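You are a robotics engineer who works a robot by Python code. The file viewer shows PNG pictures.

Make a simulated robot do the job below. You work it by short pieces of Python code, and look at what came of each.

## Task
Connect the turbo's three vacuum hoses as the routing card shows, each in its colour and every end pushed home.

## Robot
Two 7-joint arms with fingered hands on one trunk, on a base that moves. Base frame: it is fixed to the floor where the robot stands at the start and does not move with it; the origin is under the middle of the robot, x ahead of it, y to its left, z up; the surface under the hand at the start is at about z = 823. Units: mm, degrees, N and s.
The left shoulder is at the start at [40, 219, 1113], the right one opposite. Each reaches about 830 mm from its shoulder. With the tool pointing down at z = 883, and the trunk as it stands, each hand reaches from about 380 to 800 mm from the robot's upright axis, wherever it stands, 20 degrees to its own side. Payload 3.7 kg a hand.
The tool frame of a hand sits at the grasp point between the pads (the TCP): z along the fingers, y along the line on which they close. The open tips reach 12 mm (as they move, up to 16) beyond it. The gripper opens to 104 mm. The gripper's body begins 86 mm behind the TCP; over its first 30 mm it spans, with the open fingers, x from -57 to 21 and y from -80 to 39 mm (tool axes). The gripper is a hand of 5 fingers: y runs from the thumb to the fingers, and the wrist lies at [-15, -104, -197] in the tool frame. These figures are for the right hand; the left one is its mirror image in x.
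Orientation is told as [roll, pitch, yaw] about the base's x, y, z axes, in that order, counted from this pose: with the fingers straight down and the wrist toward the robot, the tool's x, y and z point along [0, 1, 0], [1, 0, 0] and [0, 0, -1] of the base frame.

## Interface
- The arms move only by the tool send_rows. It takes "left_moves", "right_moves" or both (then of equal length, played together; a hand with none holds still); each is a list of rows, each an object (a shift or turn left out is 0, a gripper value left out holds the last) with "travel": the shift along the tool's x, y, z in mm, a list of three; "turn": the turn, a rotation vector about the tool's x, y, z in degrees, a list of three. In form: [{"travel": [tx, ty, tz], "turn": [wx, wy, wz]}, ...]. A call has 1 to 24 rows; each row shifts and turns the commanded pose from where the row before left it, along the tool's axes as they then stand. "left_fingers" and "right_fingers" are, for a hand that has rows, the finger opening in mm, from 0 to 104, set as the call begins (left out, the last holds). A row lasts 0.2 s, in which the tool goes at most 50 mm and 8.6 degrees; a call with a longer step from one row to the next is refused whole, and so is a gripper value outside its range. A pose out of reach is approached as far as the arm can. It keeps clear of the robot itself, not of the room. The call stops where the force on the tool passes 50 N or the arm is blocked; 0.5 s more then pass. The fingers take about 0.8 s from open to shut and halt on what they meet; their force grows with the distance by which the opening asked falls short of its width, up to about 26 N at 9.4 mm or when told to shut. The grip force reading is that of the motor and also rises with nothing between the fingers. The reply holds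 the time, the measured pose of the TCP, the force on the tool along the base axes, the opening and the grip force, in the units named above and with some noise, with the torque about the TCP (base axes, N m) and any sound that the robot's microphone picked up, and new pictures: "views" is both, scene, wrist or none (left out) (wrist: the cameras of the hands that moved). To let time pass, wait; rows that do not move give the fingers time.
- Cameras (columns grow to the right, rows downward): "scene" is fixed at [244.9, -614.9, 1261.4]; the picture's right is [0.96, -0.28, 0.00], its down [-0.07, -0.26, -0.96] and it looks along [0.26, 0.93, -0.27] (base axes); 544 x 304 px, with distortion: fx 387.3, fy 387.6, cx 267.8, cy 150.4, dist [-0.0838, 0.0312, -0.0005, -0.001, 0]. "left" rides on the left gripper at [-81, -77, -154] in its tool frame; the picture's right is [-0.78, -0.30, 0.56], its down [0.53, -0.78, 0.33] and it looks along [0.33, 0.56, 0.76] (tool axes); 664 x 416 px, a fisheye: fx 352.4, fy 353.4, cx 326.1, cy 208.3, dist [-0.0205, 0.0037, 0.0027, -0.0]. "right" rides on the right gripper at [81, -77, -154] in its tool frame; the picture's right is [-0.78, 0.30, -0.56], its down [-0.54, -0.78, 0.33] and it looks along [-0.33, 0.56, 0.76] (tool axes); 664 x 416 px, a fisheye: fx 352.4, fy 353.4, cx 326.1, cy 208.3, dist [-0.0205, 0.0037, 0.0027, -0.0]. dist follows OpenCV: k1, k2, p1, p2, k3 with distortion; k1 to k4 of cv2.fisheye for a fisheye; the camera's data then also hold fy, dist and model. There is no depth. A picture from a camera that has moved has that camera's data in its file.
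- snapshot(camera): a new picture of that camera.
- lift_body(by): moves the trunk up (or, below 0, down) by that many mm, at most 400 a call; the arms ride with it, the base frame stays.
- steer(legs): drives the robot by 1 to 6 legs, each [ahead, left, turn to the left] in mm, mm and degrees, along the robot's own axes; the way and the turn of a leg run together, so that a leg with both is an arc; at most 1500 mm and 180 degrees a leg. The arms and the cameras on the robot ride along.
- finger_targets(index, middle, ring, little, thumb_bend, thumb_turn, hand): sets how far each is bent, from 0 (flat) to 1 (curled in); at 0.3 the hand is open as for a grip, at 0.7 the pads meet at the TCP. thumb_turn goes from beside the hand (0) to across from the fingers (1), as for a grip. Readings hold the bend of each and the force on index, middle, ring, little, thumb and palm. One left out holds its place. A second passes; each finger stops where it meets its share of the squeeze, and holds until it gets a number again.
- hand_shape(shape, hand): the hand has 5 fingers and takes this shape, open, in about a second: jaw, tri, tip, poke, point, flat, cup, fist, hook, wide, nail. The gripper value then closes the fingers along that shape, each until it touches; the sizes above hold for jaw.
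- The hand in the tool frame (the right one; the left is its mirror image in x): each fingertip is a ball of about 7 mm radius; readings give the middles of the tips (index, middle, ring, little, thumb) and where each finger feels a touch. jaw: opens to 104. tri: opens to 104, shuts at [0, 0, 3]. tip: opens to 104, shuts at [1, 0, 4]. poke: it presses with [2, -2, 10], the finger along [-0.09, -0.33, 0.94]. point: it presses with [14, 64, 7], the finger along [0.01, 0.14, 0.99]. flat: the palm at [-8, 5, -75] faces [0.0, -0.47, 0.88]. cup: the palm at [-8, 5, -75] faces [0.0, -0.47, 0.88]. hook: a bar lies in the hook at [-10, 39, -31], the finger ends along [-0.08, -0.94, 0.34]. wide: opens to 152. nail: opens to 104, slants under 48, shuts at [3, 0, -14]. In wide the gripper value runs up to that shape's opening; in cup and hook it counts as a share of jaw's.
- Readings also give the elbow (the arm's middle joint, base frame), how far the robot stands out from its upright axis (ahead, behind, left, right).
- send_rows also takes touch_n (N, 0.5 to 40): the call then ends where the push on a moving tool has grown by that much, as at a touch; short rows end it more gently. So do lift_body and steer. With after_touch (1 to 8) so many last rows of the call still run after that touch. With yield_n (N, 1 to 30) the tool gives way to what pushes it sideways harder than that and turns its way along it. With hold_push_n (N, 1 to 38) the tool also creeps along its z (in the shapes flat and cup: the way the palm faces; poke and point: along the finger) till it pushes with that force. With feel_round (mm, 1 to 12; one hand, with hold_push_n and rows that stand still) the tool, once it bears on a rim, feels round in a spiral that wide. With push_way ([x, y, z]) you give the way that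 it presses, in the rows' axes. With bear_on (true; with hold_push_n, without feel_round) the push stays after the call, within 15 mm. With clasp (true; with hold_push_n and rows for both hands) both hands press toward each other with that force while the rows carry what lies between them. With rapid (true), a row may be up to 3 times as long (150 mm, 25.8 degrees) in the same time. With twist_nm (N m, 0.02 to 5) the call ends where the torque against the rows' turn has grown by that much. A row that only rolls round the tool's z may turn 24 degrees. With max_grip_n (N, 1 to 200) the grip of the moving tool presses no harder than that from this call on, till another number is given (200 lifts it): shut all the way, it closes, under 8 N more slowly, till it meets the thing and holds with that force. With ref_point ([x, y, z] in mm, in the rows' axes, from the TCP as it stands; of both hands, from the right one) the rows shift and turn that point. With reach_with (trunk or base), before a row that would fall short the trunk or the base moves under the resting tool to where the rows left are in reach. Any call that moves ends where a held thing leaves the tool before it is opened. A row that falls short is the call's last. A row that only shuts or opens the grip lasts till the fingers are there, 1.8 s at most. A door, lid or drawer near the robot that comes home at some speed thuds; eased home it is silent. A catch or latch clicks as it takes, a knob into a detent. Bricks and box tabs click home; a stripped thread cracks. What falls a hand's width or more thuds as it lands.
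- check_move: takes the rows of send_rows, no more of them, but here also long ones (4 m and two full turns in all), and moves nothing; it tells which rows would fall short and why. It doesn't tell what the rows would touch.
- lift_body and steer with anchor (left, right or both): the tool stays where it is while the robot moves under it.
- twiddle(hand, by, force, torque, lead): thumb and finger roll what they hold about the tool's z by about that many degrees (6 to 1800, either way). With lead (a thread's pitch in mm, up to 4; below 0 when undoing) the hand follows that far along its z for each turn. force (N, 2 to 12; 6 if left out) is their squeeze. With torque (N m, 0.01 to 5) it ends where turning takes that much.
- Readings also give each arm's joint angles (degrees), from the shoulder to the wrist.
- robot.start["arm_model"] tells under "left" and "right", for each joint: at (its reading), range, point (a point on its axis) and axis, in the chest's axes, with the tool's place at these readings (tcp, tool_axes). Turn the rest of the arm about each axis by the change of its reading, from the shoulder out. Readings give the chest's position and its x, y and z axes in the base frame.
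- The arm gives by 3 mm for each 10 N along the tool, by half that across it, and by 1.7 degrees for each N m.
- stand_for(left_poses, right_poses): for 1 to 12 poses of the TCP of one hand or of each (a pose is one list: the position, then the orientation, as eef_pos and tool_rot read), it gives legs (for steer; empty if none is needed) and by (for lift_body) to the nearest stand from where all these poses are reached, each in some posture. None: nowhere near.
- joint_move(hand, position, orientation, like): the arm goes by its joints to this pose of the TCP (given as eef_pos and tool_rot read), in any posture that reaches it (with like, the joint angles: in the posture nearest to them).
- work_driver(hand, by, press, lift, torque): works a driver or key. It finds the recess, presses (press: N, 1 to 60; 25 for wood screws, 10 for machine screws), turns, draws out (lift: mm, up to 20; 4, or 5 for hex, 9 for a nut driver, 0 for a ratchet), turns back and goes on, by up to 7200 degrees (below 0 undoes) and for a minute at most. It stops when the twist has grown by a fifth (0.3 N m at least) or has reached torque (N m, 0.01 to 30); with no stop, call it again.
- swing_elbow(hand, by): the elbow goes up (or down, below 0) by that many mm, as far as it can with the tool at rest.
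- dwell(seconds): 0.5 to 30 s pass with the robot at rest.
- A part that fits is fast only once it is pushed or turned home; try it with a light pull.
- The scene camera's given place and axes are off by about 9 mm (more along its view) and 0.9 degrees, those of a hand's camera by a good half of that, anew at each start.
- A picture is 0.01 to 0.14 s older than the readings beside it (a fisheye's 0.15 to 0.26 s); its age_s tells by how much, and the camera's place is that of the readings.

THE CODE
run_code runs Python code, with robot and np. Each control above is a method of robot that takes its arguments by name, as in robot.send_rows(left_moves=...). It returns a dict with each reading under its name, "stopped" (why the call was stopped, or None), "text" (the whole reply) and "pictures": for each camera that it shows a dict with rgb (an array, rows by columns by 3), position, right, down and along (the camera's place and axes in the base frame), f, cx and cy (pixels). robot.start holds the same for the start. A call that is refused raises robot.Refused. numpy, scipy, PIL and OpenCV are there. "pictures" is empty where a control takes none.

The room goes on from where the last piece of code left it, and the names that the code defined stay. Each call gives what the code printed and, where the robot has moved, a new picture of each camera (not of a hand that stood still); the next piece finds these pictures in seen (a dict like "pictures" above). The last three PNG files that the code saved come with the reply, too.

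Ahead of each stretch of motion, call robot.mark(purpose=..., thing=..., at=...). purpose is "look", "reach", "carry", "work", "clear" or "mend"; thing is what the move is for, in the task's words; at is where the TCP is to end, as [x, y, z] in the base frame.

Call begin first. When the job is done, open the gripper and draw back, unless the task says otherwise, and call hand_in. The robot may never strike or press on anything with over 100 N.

Request:
begin()

```text
The code runs in /workdir/runs/start0.
time_s: 0.0
left_eef_pos: [276.6, 325.4, 1218.4]
left_tool_rot: [-0.2, 0.0, 0.1]
left_force: [-0.6, 0.0, 0.3]
left_moment: [0.0, 0.0, -0.03]
left_width: 103.5
left_grasp_force: 0.1
left_shape: jaw
left_bend: [0.3, 0.3, 0.3, 0.3, 0.3, 0.97]
left_finger forces: [0.0, 0.0, 0.0, 0.0, 0.0, 0.1]
left_fingertips: [[-5.9, 58.4, 4.0], [11.6, 59.3, 4.4], [28.4, 59.6, 0.1], [42.7, 56.7, -19.5], [0.7, -59.7, 2.3]]
left_joint angles: [33.5, 123.7, 16.9, 117.5, 125.3, -84.6, 32.1]
left_elbow: [-45.1, 481.0, 1274.0]
right_eef_pos: [424.8, 35.2, 1232.8]
right_tool_rot: [-0.1, 0.0, -0.1]
right_force: [1.3, 0.3, 0.3]
right_moment: [-0.03, 0.01, 0.01]
right_width: 103.6
right_grasp_force: 0.1
right_shape: jaw
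right_bend: [0.3, 0.3, 0.3, 0.3, 0.3, 0.97]
right_finger forces: [0.0, 0.1, 0.0, 0.1, 0.0, 0.0]
right_fingertips: [[5.7, 58.5, 2.9], [-10.4, 59.5, 3.7], [-28.1, 59.2, 0.3], [-43.4, 56.7, -18.8], [0.1, -58.8, 2.3]]
right_joint angles: [131.8, 9.6, -80.5, 82.7, -86.6, 100.7, -106.2]
right_elbow: [272.0, -252.8, 1326.4]
trunk travel left (down, up): [-350.0, 121.0]
robot x, y, heading: [-4.9, -1.5, -0.3]
stands out: [500.0, 375.0, 561.0, 316.0]
chest position: [0.6, 0.7, 1113.3]
chest axes: [[1.0, 0.0, -0.0003], [0.0, 1.0, -0.0017], [0.0003, 0.0017, 1.0]]
at 0 s; pictures: scene, right, left
```

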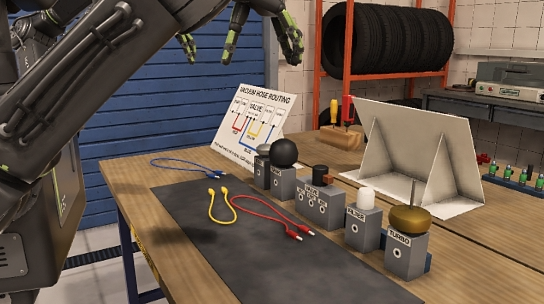

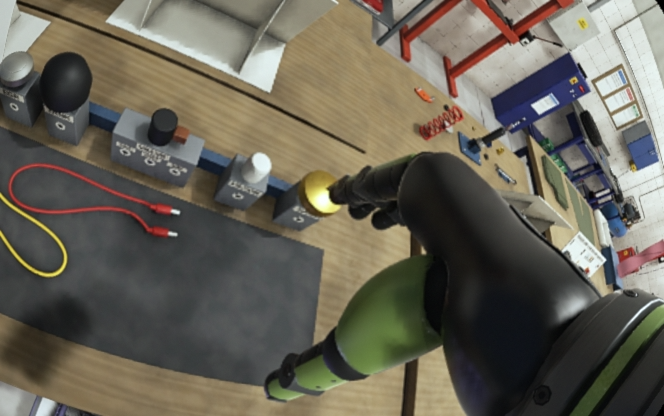

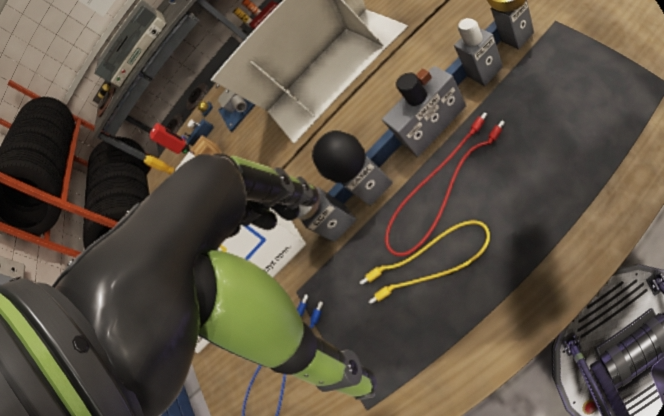

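```python
from PIL import Image
import cv2, json
S=robot.start
print(S.keys())
for k,v in S['pictures'].items():
    print(k,{a:(b if a!='rgb' else b.shape) for a,b in v.items()})
print(S['arm_model'])
def up(p,box,s,name):
    im=Image.fromarray(p['rgb'] if isinstance(p,dict) else p).crop(box)
    im=im.resize((int(im.width*s),int(im.height*s)),Image.LANCZOS); im.save(name)
up(S['pictures']['scene'],(200,70,330,190),8,'a.png')
up(S['pictures']['scene'],(230,120,450,290),5,'b.png')
up(S['pictures']['right'],(0,30,350,290),4,'c.png')
```

```text
dict_keys(['stopped', 'text', 'time_s', 'left_eef_pos', 'left_tool_rot', 'left_force', 'left_moment', 'left_width', 'left_grasp_force', 'left_shape', 'left_bend', 'left_finger forces', 'left_fingertips', 'left_joint angles', 'left_elbow', 'right_eef_pos', 'right_tool_rot', 'right_force', 'right_moment', 'right_width', 'right_grasp_force', 'right_shape', 'right_bend', 'right_finger forces', 'right_fingertips', 'right_joint angles', 'right_elbow', 'trunk travel left (down, up)', 'robot x, y, heading', 'stands out', 'chest position', 'chest axes', 'pictures', 'arm_model'])
scene {'position': array([ 244.9, -614.9, 1261.4]), 'right': array([ 0.9614, -0.275 ,  0.    ]), 'down': array([-0.0745, -0.2604, -0.9626]), 'along': array([ 0.2647,  0.9255, -0.2708]), 'f': 387.3, 'cx': 267.8, 'cy': 150.4, 'fy': 387.6, 'dist': array([-0.0838,  0.0312, -0.0005, -0.001 ,  0.    ]), 'model': 'radial', 'age_s': 0.023, 'rgb': (304, 544, 3)}
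right {'position': array([ 347.7,  117.1, 1387.4]), 'right': array([ 0.2979, -0.7754,  0.5568]), 'down': array([-0.7772, -0.5357, -0.3303]), 'along': array([ 0.5543, -0.3344, -0.7622]), 'f': 352.4, 'cx': 326.1, 'cy': 208.3, 'fy': 353.4, 'dist': array([-0.0205,  0.0037,  0.0027, -0.    ]), 'model': 'fisheye', 'age_s': 0.248, 'rgb': (416, 664, 3)}
left {'position': array([ 196.2,  245.5, 1372.1]), 'right': array([-0.2937, -0.7778, -0.5558]), 'down': array([-0.7781,  0.5322, -0.3336]), 'along': array([ 0.5553,  0.3344, -0.7615]), 'f': 352.4, 'cx': 326.1, 'cy': 208.3, 'fy': 353.4, 'dist': array([-0.0205,  0.0037,  0.0027, -0.    ]), 'model': 'fisheye', 'age_s': 0.176, 'rgb': (416, 664, 3)}
{'left': {'at': [33.5, 123.75, 16.91, 117.47, 125.3, -84.6, 32.05], 'range': [[-66.0, 170.0], [-23.0, 147.0], [-147.0, 147.0], [2.0, 144.0], [-164.0, 164.0], [-115.0, 115.0], [-172.0, 172.0]], 'point': [[39.7, 148.7, 0.9], [39.7, 217.2, 1.0], [10.5, 296.3, 45.2], [-44.4, 477.5, 162.9], [24.8, 441.3, 218.5], [170.3, 336.2, 304.7], [203.4, 336.3, 260.8]], 'axis': [[0.0, -1.0, -0.0017], [0.8337, -0.0009, 0.5522], [0.3068, -0.8307, -0.4646], [0.6819, 0.5324, -0.5017], [-0.7307, 0.5277, -0.4331], [-0.4219, -0.8478, -0.3212], [-0.6031, -0.002, 0.7977]], 'slides': [False, False, False, False, False, False, False], 'tcp': [275.1, 321.6, 107.6], 'tool_axes': [[-0.0016, 1.0, 0.0013], [1.0, 0.0016, 0.0016], [0.0016, 0.0013, -1.0]]}, 'right': {'at': [131.76, 9.63, -80.5, 82.7, -86.55, 100.72, -106.21], 'range': [[-66.0, 170.0], [-23.0, 147.0], [-147.0, 147.0], [2.0, 144.0], [-164.0, 164.0], [-115.0, 115.0], [-172.0, 172.0]], 'point': [[39.7, -152.5, 0.3], [39.7, -221.0, 0.2], [109.6, -237.1, 62.7], [273.2, -255.0, 213.2], [297.7, -172.5, 255.2], [318.9, 15.2, 318.2], [352.0, 15.3, 274.2]], 'axis': [[0.0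, -1.0, -0.0017], [0.6662, 0.0013, -0.7458], [0.7353, -0.1684, 0.6565], [-0.6776, -0.1639, 0.7169], [0.1065, 0.9427, 0.3162], [-0.7671, 0.2802, -0.5771], [0.6018, 0.0026, -0.7987]], 'slides': [False, False, False, False, False, False, False], 'tcp': [423.3, 30.8, 121.0], 'tool_axes': [[-0.0006, 1.0, 0.0028], [1.0, 0.0006, 0.0], [0.0, 0.0028, -1.0]]}}
at 0 s; pictures: a.png, b.png, c.png
```

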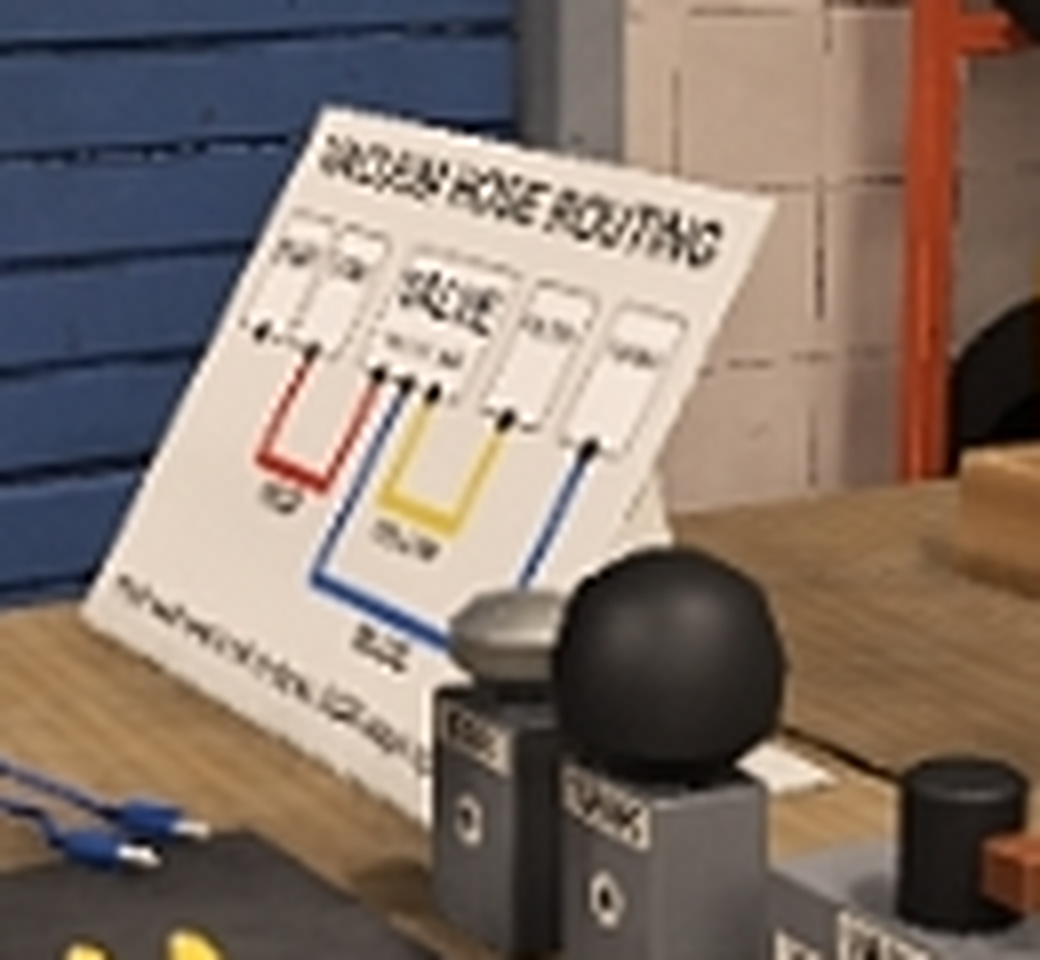

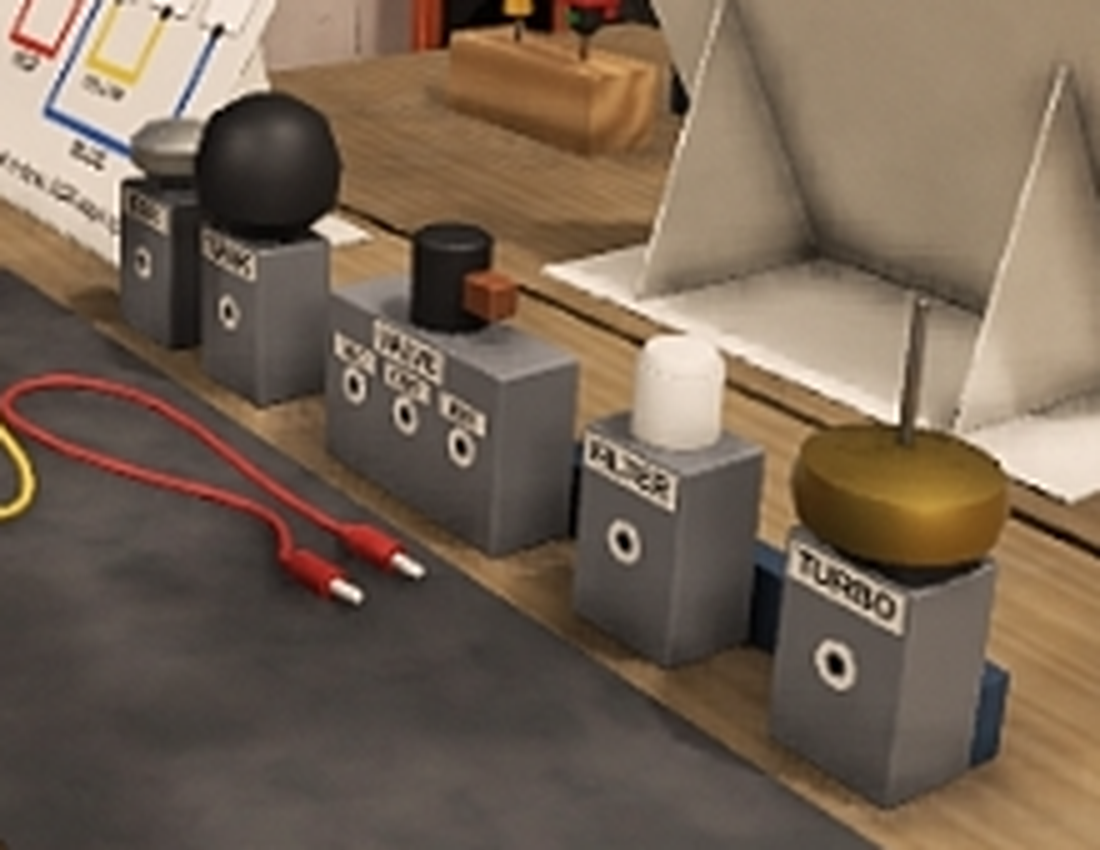

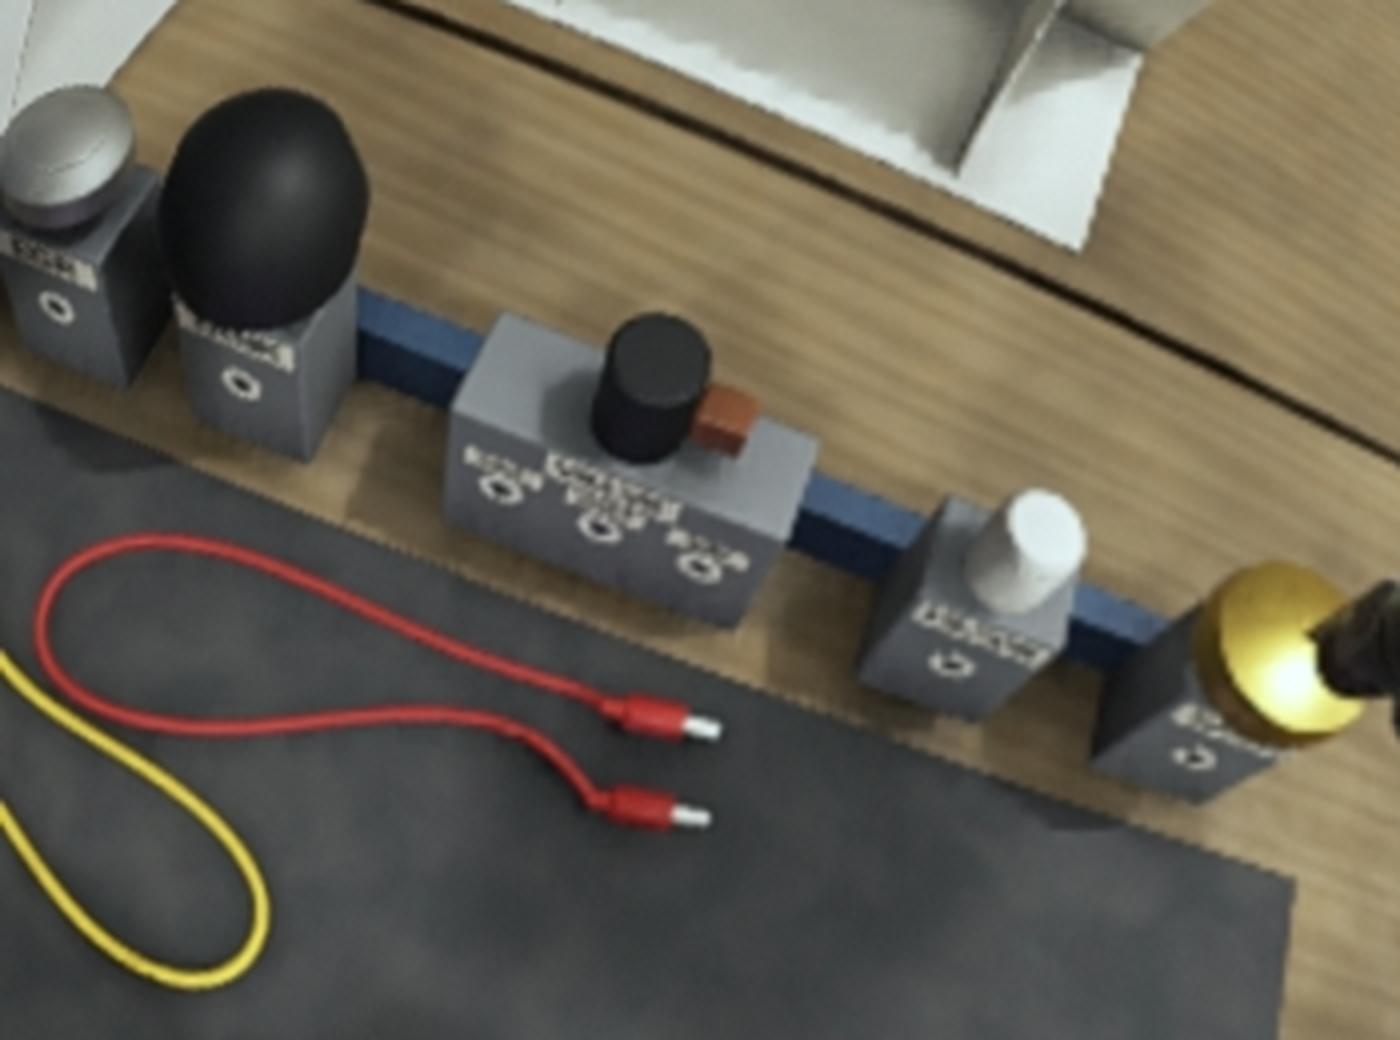

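```python
from scipy.spatial.transform import Rotation as Rot
from scipy.optimize import least_squares
def avg_snap(cam,n=6):
    ps=[]
    for i in range(n):
        r=robot.snapshot(camera=cam)
        ps.append(r['pictures'][cam])
    p=dict(ps[-1]); p['rgb']=np.mean([q['rgb'].astype(float) for q in ps],0).round().astype(np.uint8)
    for k in ['position','right','down','along']:
        p[k]=np.mean([q[k] for q in ps],0)
    return p
def camR(p):
    R=np.array([p['right'],p['down'],p['along']]).T
    u,s,vt=np.linalg.svd(R); return u@vt
def Kof(p): return np.array([[p['f'],0,p['cx']],[0,p['fy'],p['cy']],[0,0,1.]])
def ray(p,uv):
    uv=np.array(uv,float).reshape(-1,1,2)
    if p['model']=='fisheye': n=cv2.fisheye.undistortPoints(uv,Kof(p),np.array(p['dist'],float))
    else: n=cv2.undistortPoints(uv,Kof(p),np.array(p['dist'],float))
    n=n.reshape(-1,2); d=np.c_[n,np.ones(len(n))]@camR(p).T
    d/=np.linalg.norm(d,axis=1)[:,None]
    return d[0] if len(d)==1 else d
def proj(p,X):
    X=np.array(X,float).reshape(-1,3); c=(X-p['position'])@camR(p)
    if p['model']=='fisheye':
        r=np.hypot(c[:,0],c[:,1]); th=np.arctan2(r,c[:,2]); k=p['dist']
        td=th*(1+k[0]*th**2+k[1]*th**4+k[2]*th**6+k[3]*th**8)
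        s=td/np.maximum(r,1e-9); uv=np.c_[p['f']*c[:,0]*s+p['cx'],p['fy']*c[:,1]*s+p['cy']]
    else:
        uv=cv2.projectPoints(c,np.zeros(3),np.zeros(3),Kof(p),np.array(p['dist'],float))[0].reshape(-1,2)
    return uv[0] if len(uv)==1 else uv
def onplane(p,uv,z,ax=2):
    d=ray(p,uv); t=(z-p['position'][ax])/d[...,ax]
    return p['position']+d*np.array(t)[...,None]
def tri(obs):
    A=np.zeros((3,3));b=np.zeros(3)
    for p,uv in obs:
        d=ray(p,uv);M=np.eye(3)-np.outer(d,d);A+=M;b+=M@p['position']
    X=np.linalg.solve(A,b)
    return X,[np.round(proj(p,X)-uv,1) for p,uv in obs]
from PIL import ImageDraw
def zoom(p,box,s,name,pts=None,step=10):
    im=Image.fromarray(p['rgb']).crop(box)
    im=im.resize((int(im.width*s),int(im.height*s)),Image.BICUBIC)
    d=ImageDraw.Draw(im)
    for u in range((box[0]//step+1)*step,box[2],step):
        x=(u+.5-box[0])*s; d.line([x,0,x,6],fill=(0,255,255)); d.text((x-8,7),str(u),fill=(0,255,255))
    for v in range((box[1]//step+1)*step,box[3],step):
        y=(v+.5-box[1])*s; d.line([0,y,6,y],fill=(0,255,255)); d.text((8,y-5),str(v),fill=(0,255,255))
    if pts is not None:
        for u,v in np.array(pts).reshape(-1,2):
            x=(u+.5-box[0])*s;y=(v+.5-box[1])*s
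            d.line([x-5,y,x+5,y],fill=(0,255,0));d.line([x,y-5,x,y+5],fill=(0,255,0))
    im.save(name)
np.set_printoptions(precision=2,suppress=True,linewidth=160)
P0={c:avg_snap(c) for c in ['scene','left','right']}
zoom(P0['left'],(280,0,560,320),4,'a.png',step=20)
zoom(P0['scene'],(140,140,330,250),7,'b.png')
zoom(P0['left'],(180,200,400,416),5,'c.png',step=20)
```

```text
at 0 s; pictures: a.png, b.png, c.png
```

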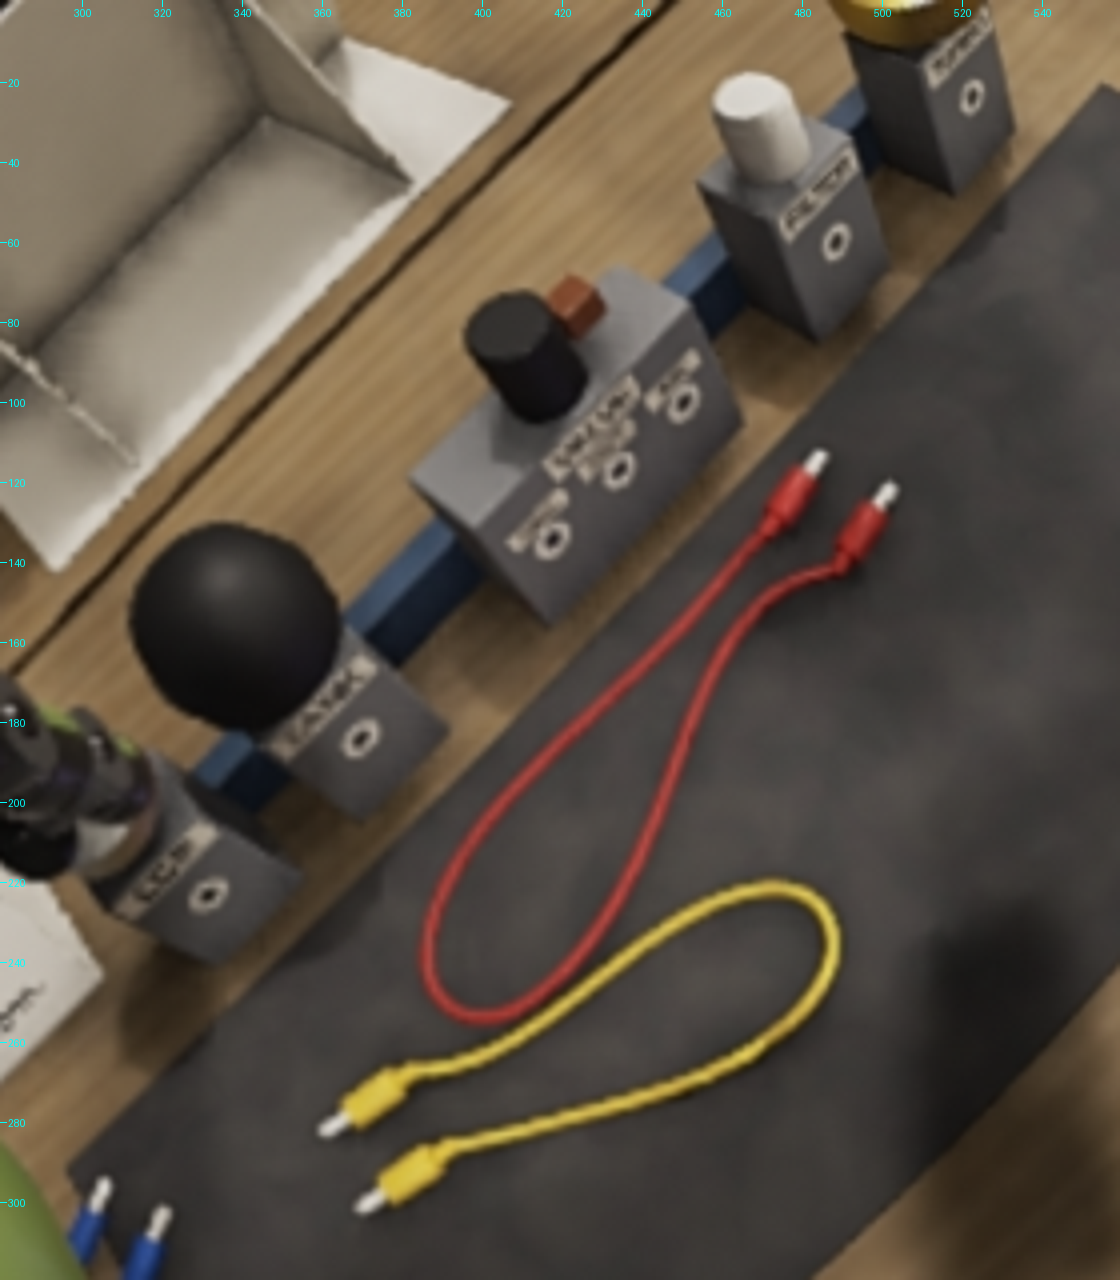

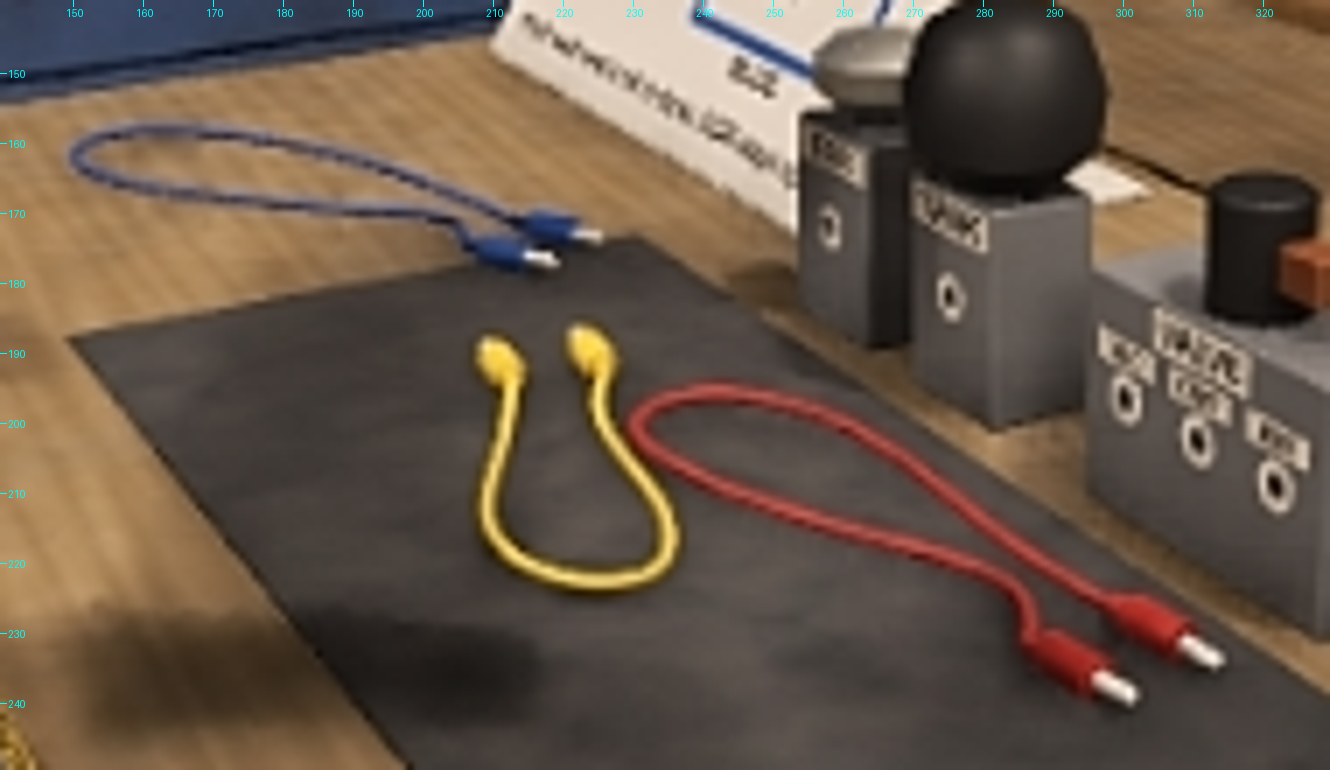

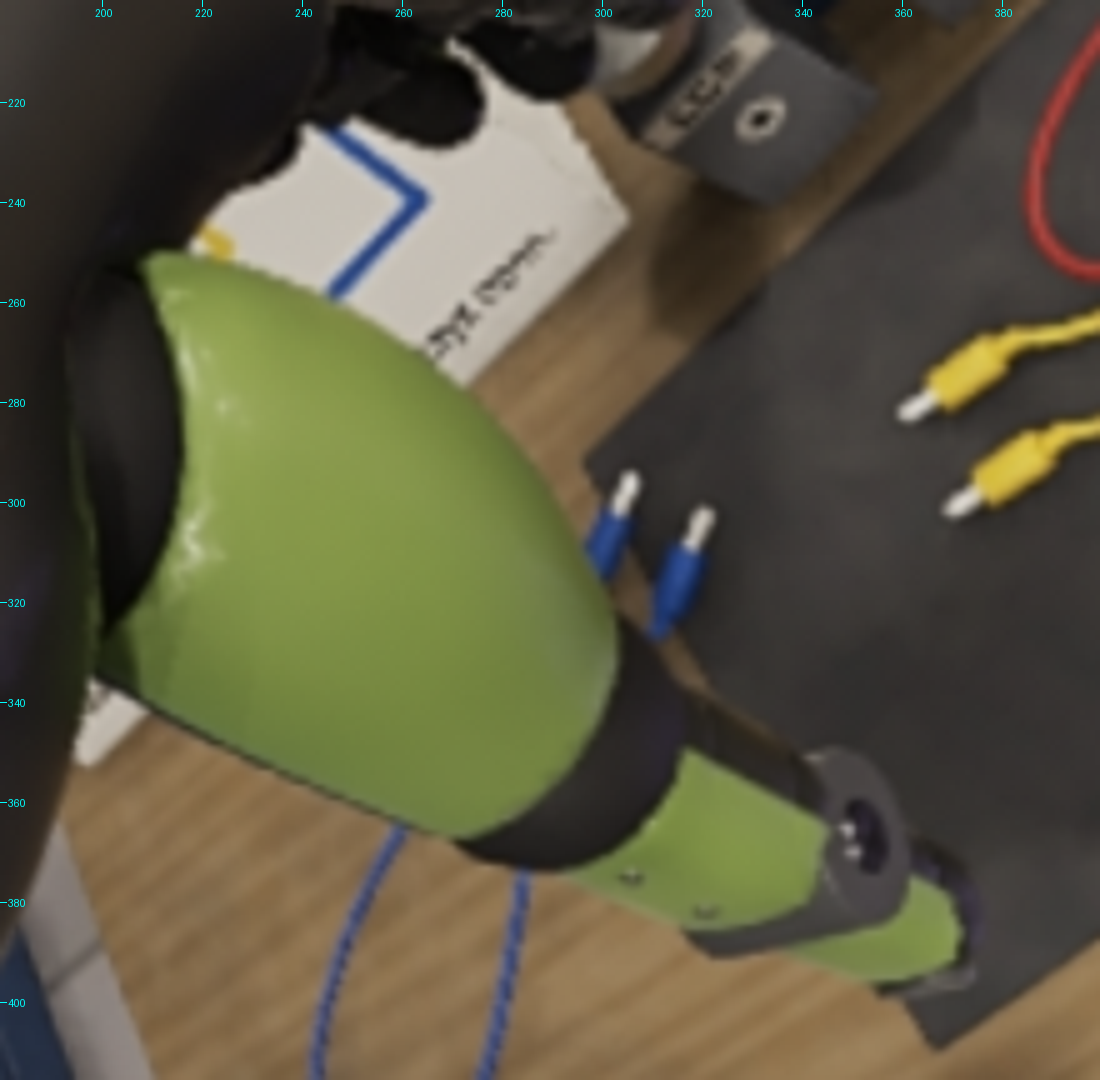

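```python
zoom(P0['right'],(0,80,340,290),4.5,'a.png',step=20)
zoom(P0['scene'],(240,150,450,304),7,'b.png')
zoom(P0['scene'],(205,75,305,185),11,'c.png')
```

```text
at 0 s; pictures: a.png, b.png, c.png
```

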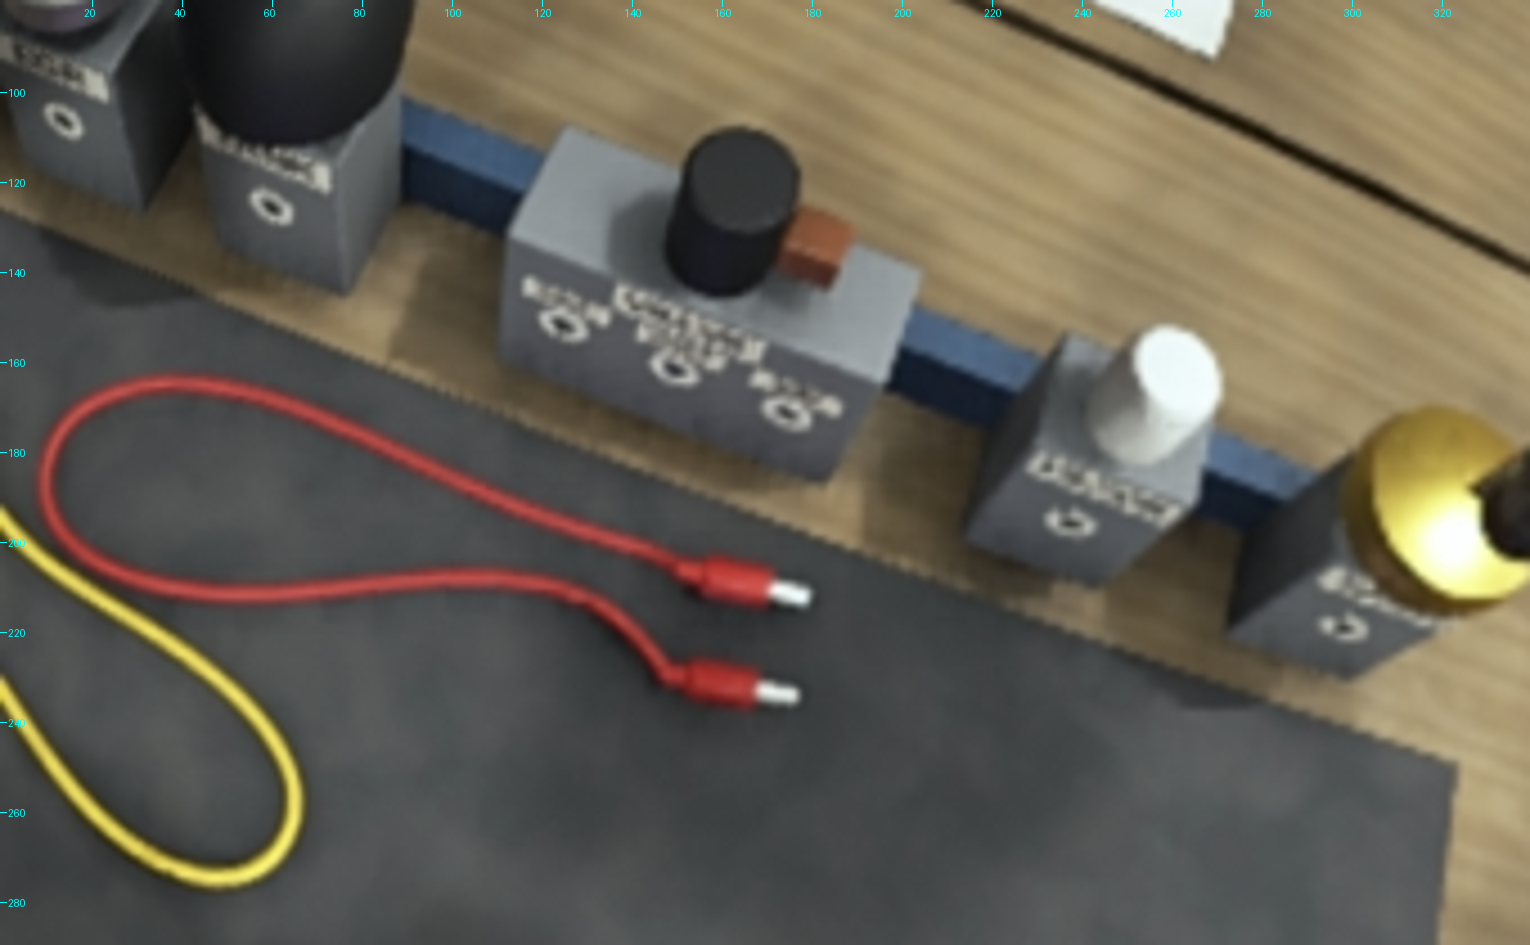

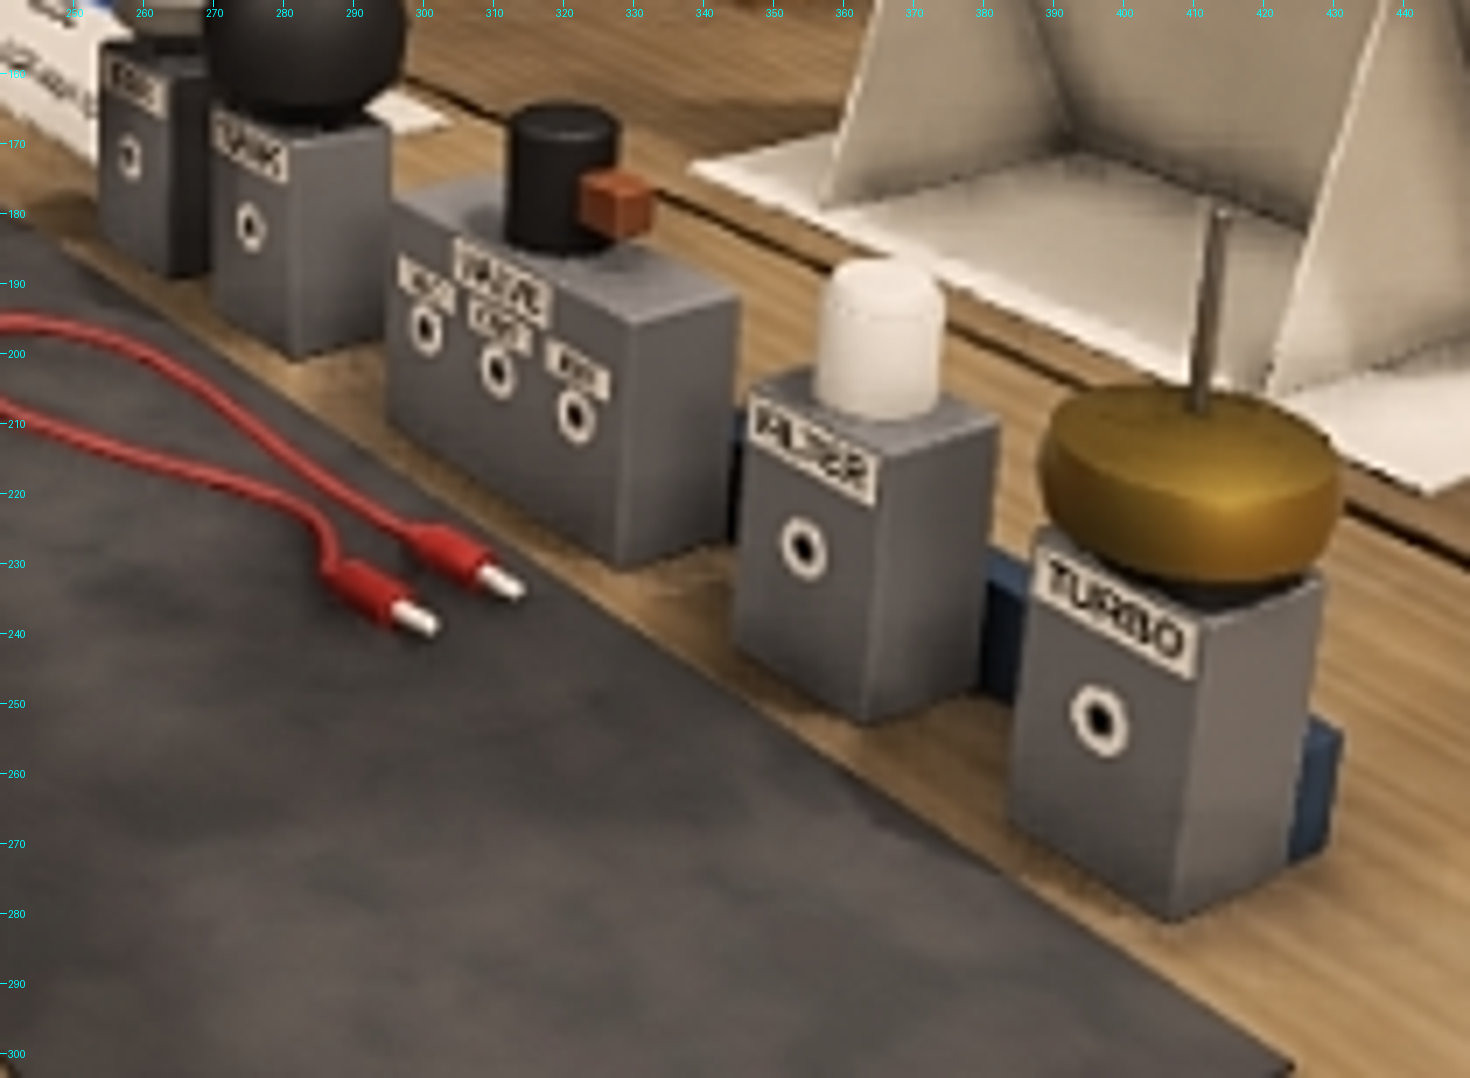

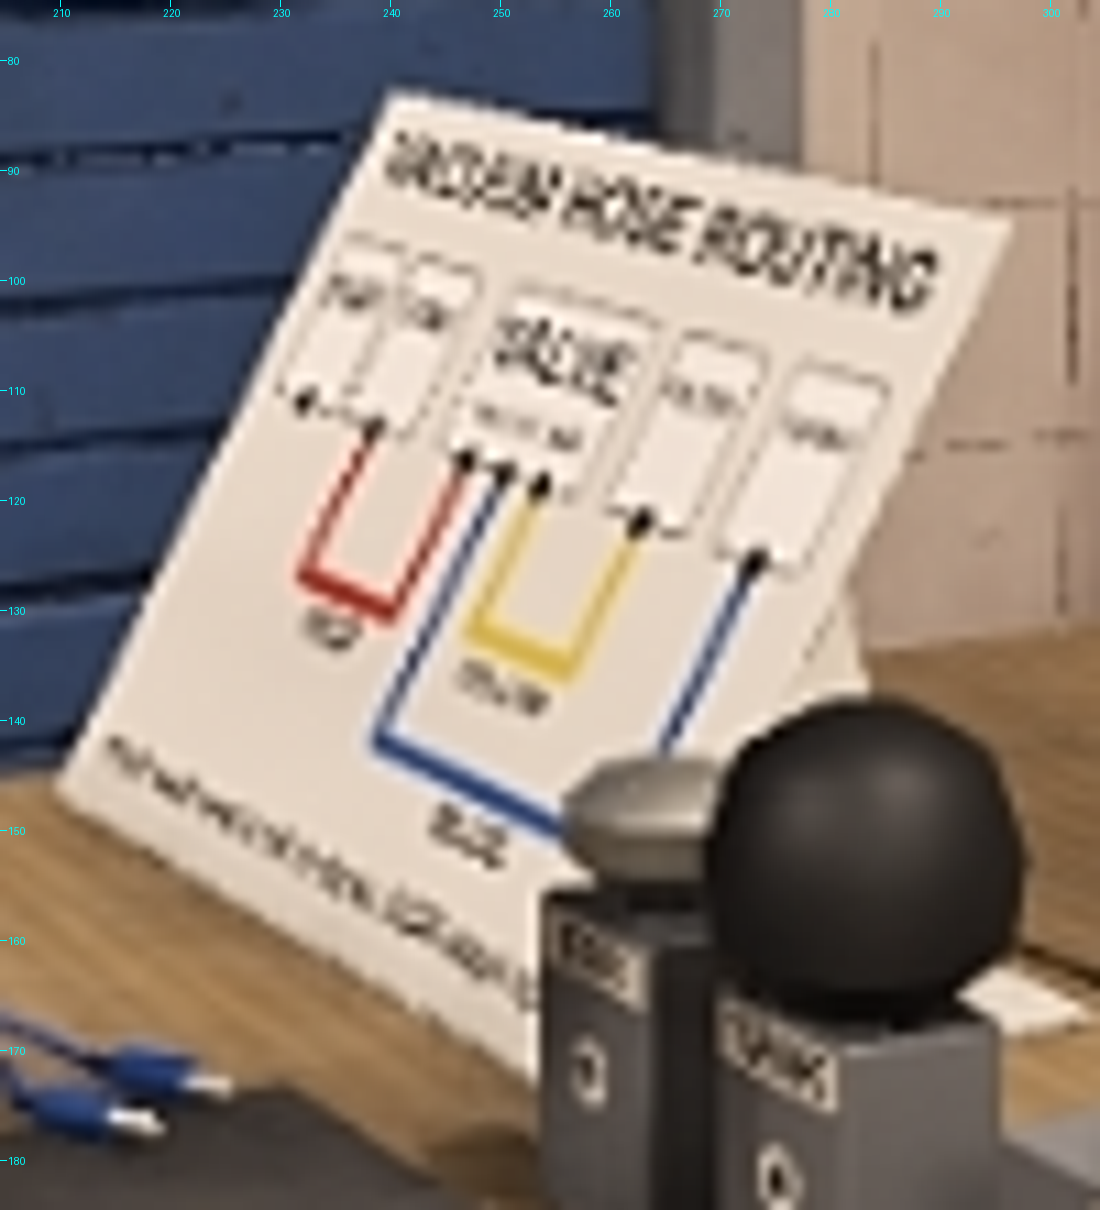

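```python
def zz(box,s): return lambda x,y:(box[0]+x/s-.5,box[1]+y/s-.5)
L=zz((280,0),4); Rr=zz((0,80),4.5); Sc=zz((240,150),7); Sb=zz((140,140),7); Lc=zz((180,200),5)
obs={
'EGR':dict(left=L(207,895),right=Rr(63,120),scene=Sc(128,160)),
'TANK':dict(left=L(361,738),right=Rr(271,206),scene=Sc(250,226)),
'VAC':dict(left=L(552,540),right=Rr(563,324),scene=Sc(425,328)),
'OUT':dict(left=L(617,470),right=Rr(674,367),scene=Sc(498,370)),
'AIR':dict(left=L(683,402),right=Rr(787,412),scene=Sc(576,416)),
'FILTER':dict(left=L(836,242),right=Rr(1070,521),scene=Sc(803,548)),
'TURBO':dict(left=L(972,97),right=Rr(1344,627),scene=Sc(1100,720)),
'r1tip':dict(left=L(822,453),right=Rr(809,598),scene=Sc(520,593)),
'r1sh':dict(left=L(804,478),right=Rr(771,590),scene=Sc(484,571)),
'r2tip':dict(left=L(892,484),right=Rr(798,696),scene=Sc(434,628)),
'r2sh':dict(left=L(876,509),right=Rr(757,689),scene=Sc(397,608)),
'r1back':dict(left=L(778,516),right=Rr(702,576),scene=Sc(424,538)),
'r2back':dict(left=L(851,548),right=Rr(687,679),scene=Sc(342,576)),
'b1tip':dict(left=Lc(632,473),scene=Sb(601,237)),
'b2tip':dict(left=Lc(705,508),scene=Sb(557,262)),
'matFL':dict(left=Lc(583,462),scene=Sb(640,236)),
'matNL':dict(left=Lc(938,1050),scene=Sb(68,339)),
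'matFR':dict(left=L(1103,85),right=Rr(1457,765),scene=Sc(1295,1068)),
'valveBR':dict(left=L(744,424),right=Rr(826,483),scene=Sc(620,572)),
'valveTR':dict(left=L(688,297),right=Rr(884,386),scene=Sc(632,322)),
'valveBL':dict(left=L(549,626),right=Rr(499,358),scene=Sc(388,418)),
'filterBR':dict(left=L(889,266),right=Rr(1098,588),scene=Sc(866,724)),
'turboBR':dict(left=L(1016,130),right=Rr(1350,680),scene=Sc(1175,922)),
'tankBR':dict(left=L(449,732),right=Rr(345,295),scene=Sc(293,361)),
}
X0={}
for k,o in obs.items():
    X,res=tri([(P0[c],np.array(uv)) for c,uv in o.items()]); X0[k]=X; print(k,X,res)
def adj(p,d):
    q=dict(p); R=Rot.from_rotvec(np.radians(d[3:6])).as_matrix()
    q['position']=p['position']+d[:3]
    for k in ['right','down','along']: q[k]=R@p[k]
    return q
names=list(obs); cams=['scene','left','right']
sig={'scene':(5,.5),'left':(3,.3),'right':(3,.3)}
def f(x):
    r=[];C={c:adj(P0[c],x[6*i:6*i+6]) for i,c in enumerate(cams)}
    for i,c in enumerate(cams): r+=list(x[6*i:6*i+3]/sig[c][0])+list(x[6*i+3:6*i+6]/sig[c][1])
    for j,k in enumerate(names):
        X=x[18+3*j:21+3*j]
        for c,uv in obs[k].items(): r+=list((proj(C[c],X)-uv)/.4)
    for k in ['valveBR','valveBL','filterBR','turboBR','tankBR']:
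        r.append((x[18+3*names.index(k)+2]-823)/1.5)
    return np.array(r)
sol=least_squares(f,np.r_[np.zeros(18),np.concatenate([X0[k] for k in names])],loss='soft_l1')
x=sol.x; print(x[:18].reshape(3,6),np.sqrt(np.mean(sol.fun**2)))
C0={c:adj(P0[c],x[6*i:6*i+6]) for i,c in enumerate(cams)}
X1={k:x[18+3*j:21+3*j] for j,k in enumerate(names)}
for k in names: print(k,X1[k])
```

```text
EGR [526.24 462.94 878.61] [array([-0.6, -1.8]), array([-3.5,  2.9]), array([1.5, 0.1])]
TANK [550.66 367.45 879.15] [array([-0.8, -2.3]), array([-3.2,  2.6]), array([1. , 0.3])]
VAC [581.12 249.28 878.35] [array([-0.7, -2.4]), array([-3.2,  2.2]), array([0.9, 0.3])]
OUT [592.67 206.95 877.91] [array([-0.6, -2.3]), array([-3.1,  2. ]), array([0.9, 0.3])]
AIR [603.5  163.61 877.62] [array([-0.7, -2.3]), array([-3.,  2.]), array([0.8, 0.3])]
FILTER [631.1   54.14 877.37] [array([-1. , -2.2]), array([-2.6,  2. ]), array([0.7, 0.2])]
TURBO [660.06 -60.69 876.84] [array([-0.8, -2. ]), array([-2.2,  1.4]), array([0.5, 0.3])]
r1tip [566.4  121.25 837.34] [array([-0.7, -2.3]), array([-2.6,  1.7]), array([0.6, 0.4])]
r1sh [559.71 135.51 839.11] [array([-0.5, -2.5]), array([-3.1,  1.7]), array([0.7, 0.4])]
r2tip [531.21 106.07 838.23] [array([-0.8, -2.2]), array([-2.6,  2.2]), array([0.9, 0.3])]
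r2sh [524.28 120.05 839.46] [array([-0.8, -2. ]), array([-2.7,  2.4]), array([1.1, 0.2])]
r1back [547.73 158.32 842.6 ] [array([-0.8, -1.9]), array([-2.6,  2.3]), array([1. , 0.1])]
r2back [512.98 142.15 841.9 ] [array([-1.1, -1.3]), array([-1.8,  2.5]), array([1., 0.])]
b1tip [441.66 577.49 845.73] [array([0.1, 0.2]), array([ 0.1, -0.1])]
b2tip [416.35 553.15 843.8 ] [array([-0.1, -0.1]), array([-0.1,  0. ])]
matFL [463.76 605.89 833.82] [array([-0.3, -0.5]), array([-0.3,  0.2])]
matNL [200.52 540.72 833.45] [array([0.4, 0.8]), array([ 0.5, -0.1])]
matFR [ 662.13 -151.36  828.8 ] [array([-1., -2.]), array([-1.9,  1.6]), array([0.4, 0.4])]
valveBR [611.51 139.45 829.46] [array([-0.9, -2.4]), array([-3. ,  2.2]), array([0.9, 0.3])]
valveTR [610.48 137.98 922.08] [array([ 0. , -1.5]), array([-2.7,  1.3]), array([ 0.9, -0. ])]
valveBL [576.27 273.33 832.38] [array([-0.6, -2.4]), array([-3.1,  2. ]), array([0.8, 0.3])]
filterBR [640.02  25.29 830.38] [array([-0.8, -2.2]), array([-2.3,  1.5]), array([0.4, 0.4])]
turboBR [669.19 -89.87 829.18] [array([-1.1, -2.2]), array([-1.9,  1.4]), array([0.1, 0.6])]
tankBR [560.29 340.22 830.23] [array([-0.9, -2.3]), array([-3. ,  2.4]), array([0.9, 0.3])]
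[[ 1.98 -2.05  0.02 -0.2   0.36 -0.4 ]
 [ 0.23 -0.22 -0.32  0.07 -0.38 -0.09]
 [-0.94  0.95 -0.37  0.    0.23  0.11]] 0.5308021132045901
EGR [532.57 467.42 870.84]
TANK [556.56 370.37 871.53]
VAC [586.94 250.39 871.05]
OUT [598.41 207.42 870.81]
AIR [609.16 163.51 870.69]
FILTER [636.58  52.71 870.83]
TURBO [665.2  -63.36 870.76]
r1tip [570.97 120.68 830.69]
r1sh [564.33 134.98 832.41]
r2tip [535.34 105.37 831.96]
r2sh [528.47 119.51 833.23]
r1back [552.37 158.22 836.06]
r2back [517.13 141.81 835.72]
b1tip [451.65 584.85 835.98]
b2tip [425.22 559.62 834.35]
matFL [473.49 613.92 823.42]
matNL [206.4  545.03 826.71]
matFR [ 666.71 -154.63  822.72]
valveBR [616.99 139.04 822.44]
valveTR [615.92 137.55 915.43]
valveBL [582.19 274.88 824.02]
filterBR [645.31  23.58 823.44]
turboBR [674.21 -92.68 822.83]
tankBR [565.86 342.52 822.59]
at 0 s; pictures: none, as the robot has not moved
```

```python
def topview(p,z,xr,yr,s=2.0):
    xs=np.arange(xr[1],xr[0],-1/s); ys=np.arange(yr[1],yr[0],-1/s)
    G=np.stack(np.meshgrid(xs,ys,indexing='ij'),-1); X=np.c_[G.reshape(-1,2),np.full(G.shape[0]*G.shape[1],z)]
    uv=proj(p,X).reshape(G.shape[0],G.shape[1],2).astype(np.float32)
    im=Image.fromarray(cv2.remap(p['rgb'],uv[...,0],uv[...,1],cv2.INTER_CUBIC)); d=ImageDraw.Draw(im)
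    st=50 if s<4 else 10
    for x in range(int(np.ceil(xr[0]/st))*st,xr[1],st):
        y=(xr[1]-x)*s; d.line([0,y,8,y],fill=(0,255,255)); d.text((10,y-5),str(x),fill=(0,255,255))
    for yy in range(int(np.ceil(yr[0]/st))*st,yr[1],st):
        x=(yr[1]-yy)*s; d.line([x,0,x,8],fill=(0,255,255)); d.text((x-8,10),str(yy),fill=(0,255,255))
    return im
topview(C0['left'],830,(150,750),(-150,900),1.4).save('a.png')
topview(C0['scene'],830,(150,750),(-150,900),1.4).save('b.png')
topview(C0['right'],833,(480,620),(80,220),7).save('c.png')
AM=S['arm_model']
R0=np.array([[0,1,0],[1,0,0],[0,0,-1.]]).T
def rpy2R(r): return Rot.from_euler('xyz',r,degrees=True).as_matrix()@R0
def R2rpy(R): return Rot.from_matrix(R@R0.T).as_euler('xyz',degrees=True)
def fk(h,q,chest=np.array([.6,.7,1113.3]),CR=np.eye(3)):
    m=AM[h];R=np.eye(3);t=np.zeros(3);pts=[]
    for i in range(7):
        a=np.array(m['axis'][i]);a=a/np.linalg.norm(a);p=np.array(m['point'][i])
        pts.append(CR@(R@p+t)+chest)
        Ri=Rot.from_rotvec(a*np.radians(q[i]-m['at'][i])).as_matrix()
        t=R@(p-Ri@p)+t;R=R@Ri
    return CR@(R@np.array(m['tcp'])+t)+chest,CR@R@np.array(m['tool_axes']).T,np.array(pts)
print(fk('left',AM['left']['at']))
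for k,uv in dict(y1tip=L(321,1133),y1sh=L(348,1114),y1back=L(398,1080),y2tip=L(358,1210),y2sh=L(386,1192),y2back=L(437,1158)).items(): print(k,onplane(C0['left'],uv,833))
```

```text
(array([ 275.7,  322.3, 1220.9]), array([[-0.,  1.,  0.],
       [ 1.,  0.,  0.],
       [ 0.,  0., -1.]]), array([[  40.3,  149.4, 1114.2],
       [  40.3,  217.9, 1114.3],
       [  11.1,  297. , 1158.5],
       [ -43.8,  478.2, 1276.2],
       [  25.4,  442. , 1331.8],
       [ 170.9,  336.9, 1418. ],
       [ 204. ,  337. , 1374.1]]))
y1tip [419.44 472.83 833.  ]
y1sh [420.93 457.64 833.  ]
y1back [423.   430.27 833.  ]
y2tip [379.37 469.55 833.  ]
y2sh [380.52 454.55 833.  ]
y2back [382.87 427.57 833.  ]
at 0 s; pictures: a.png, b.png, c.png
```

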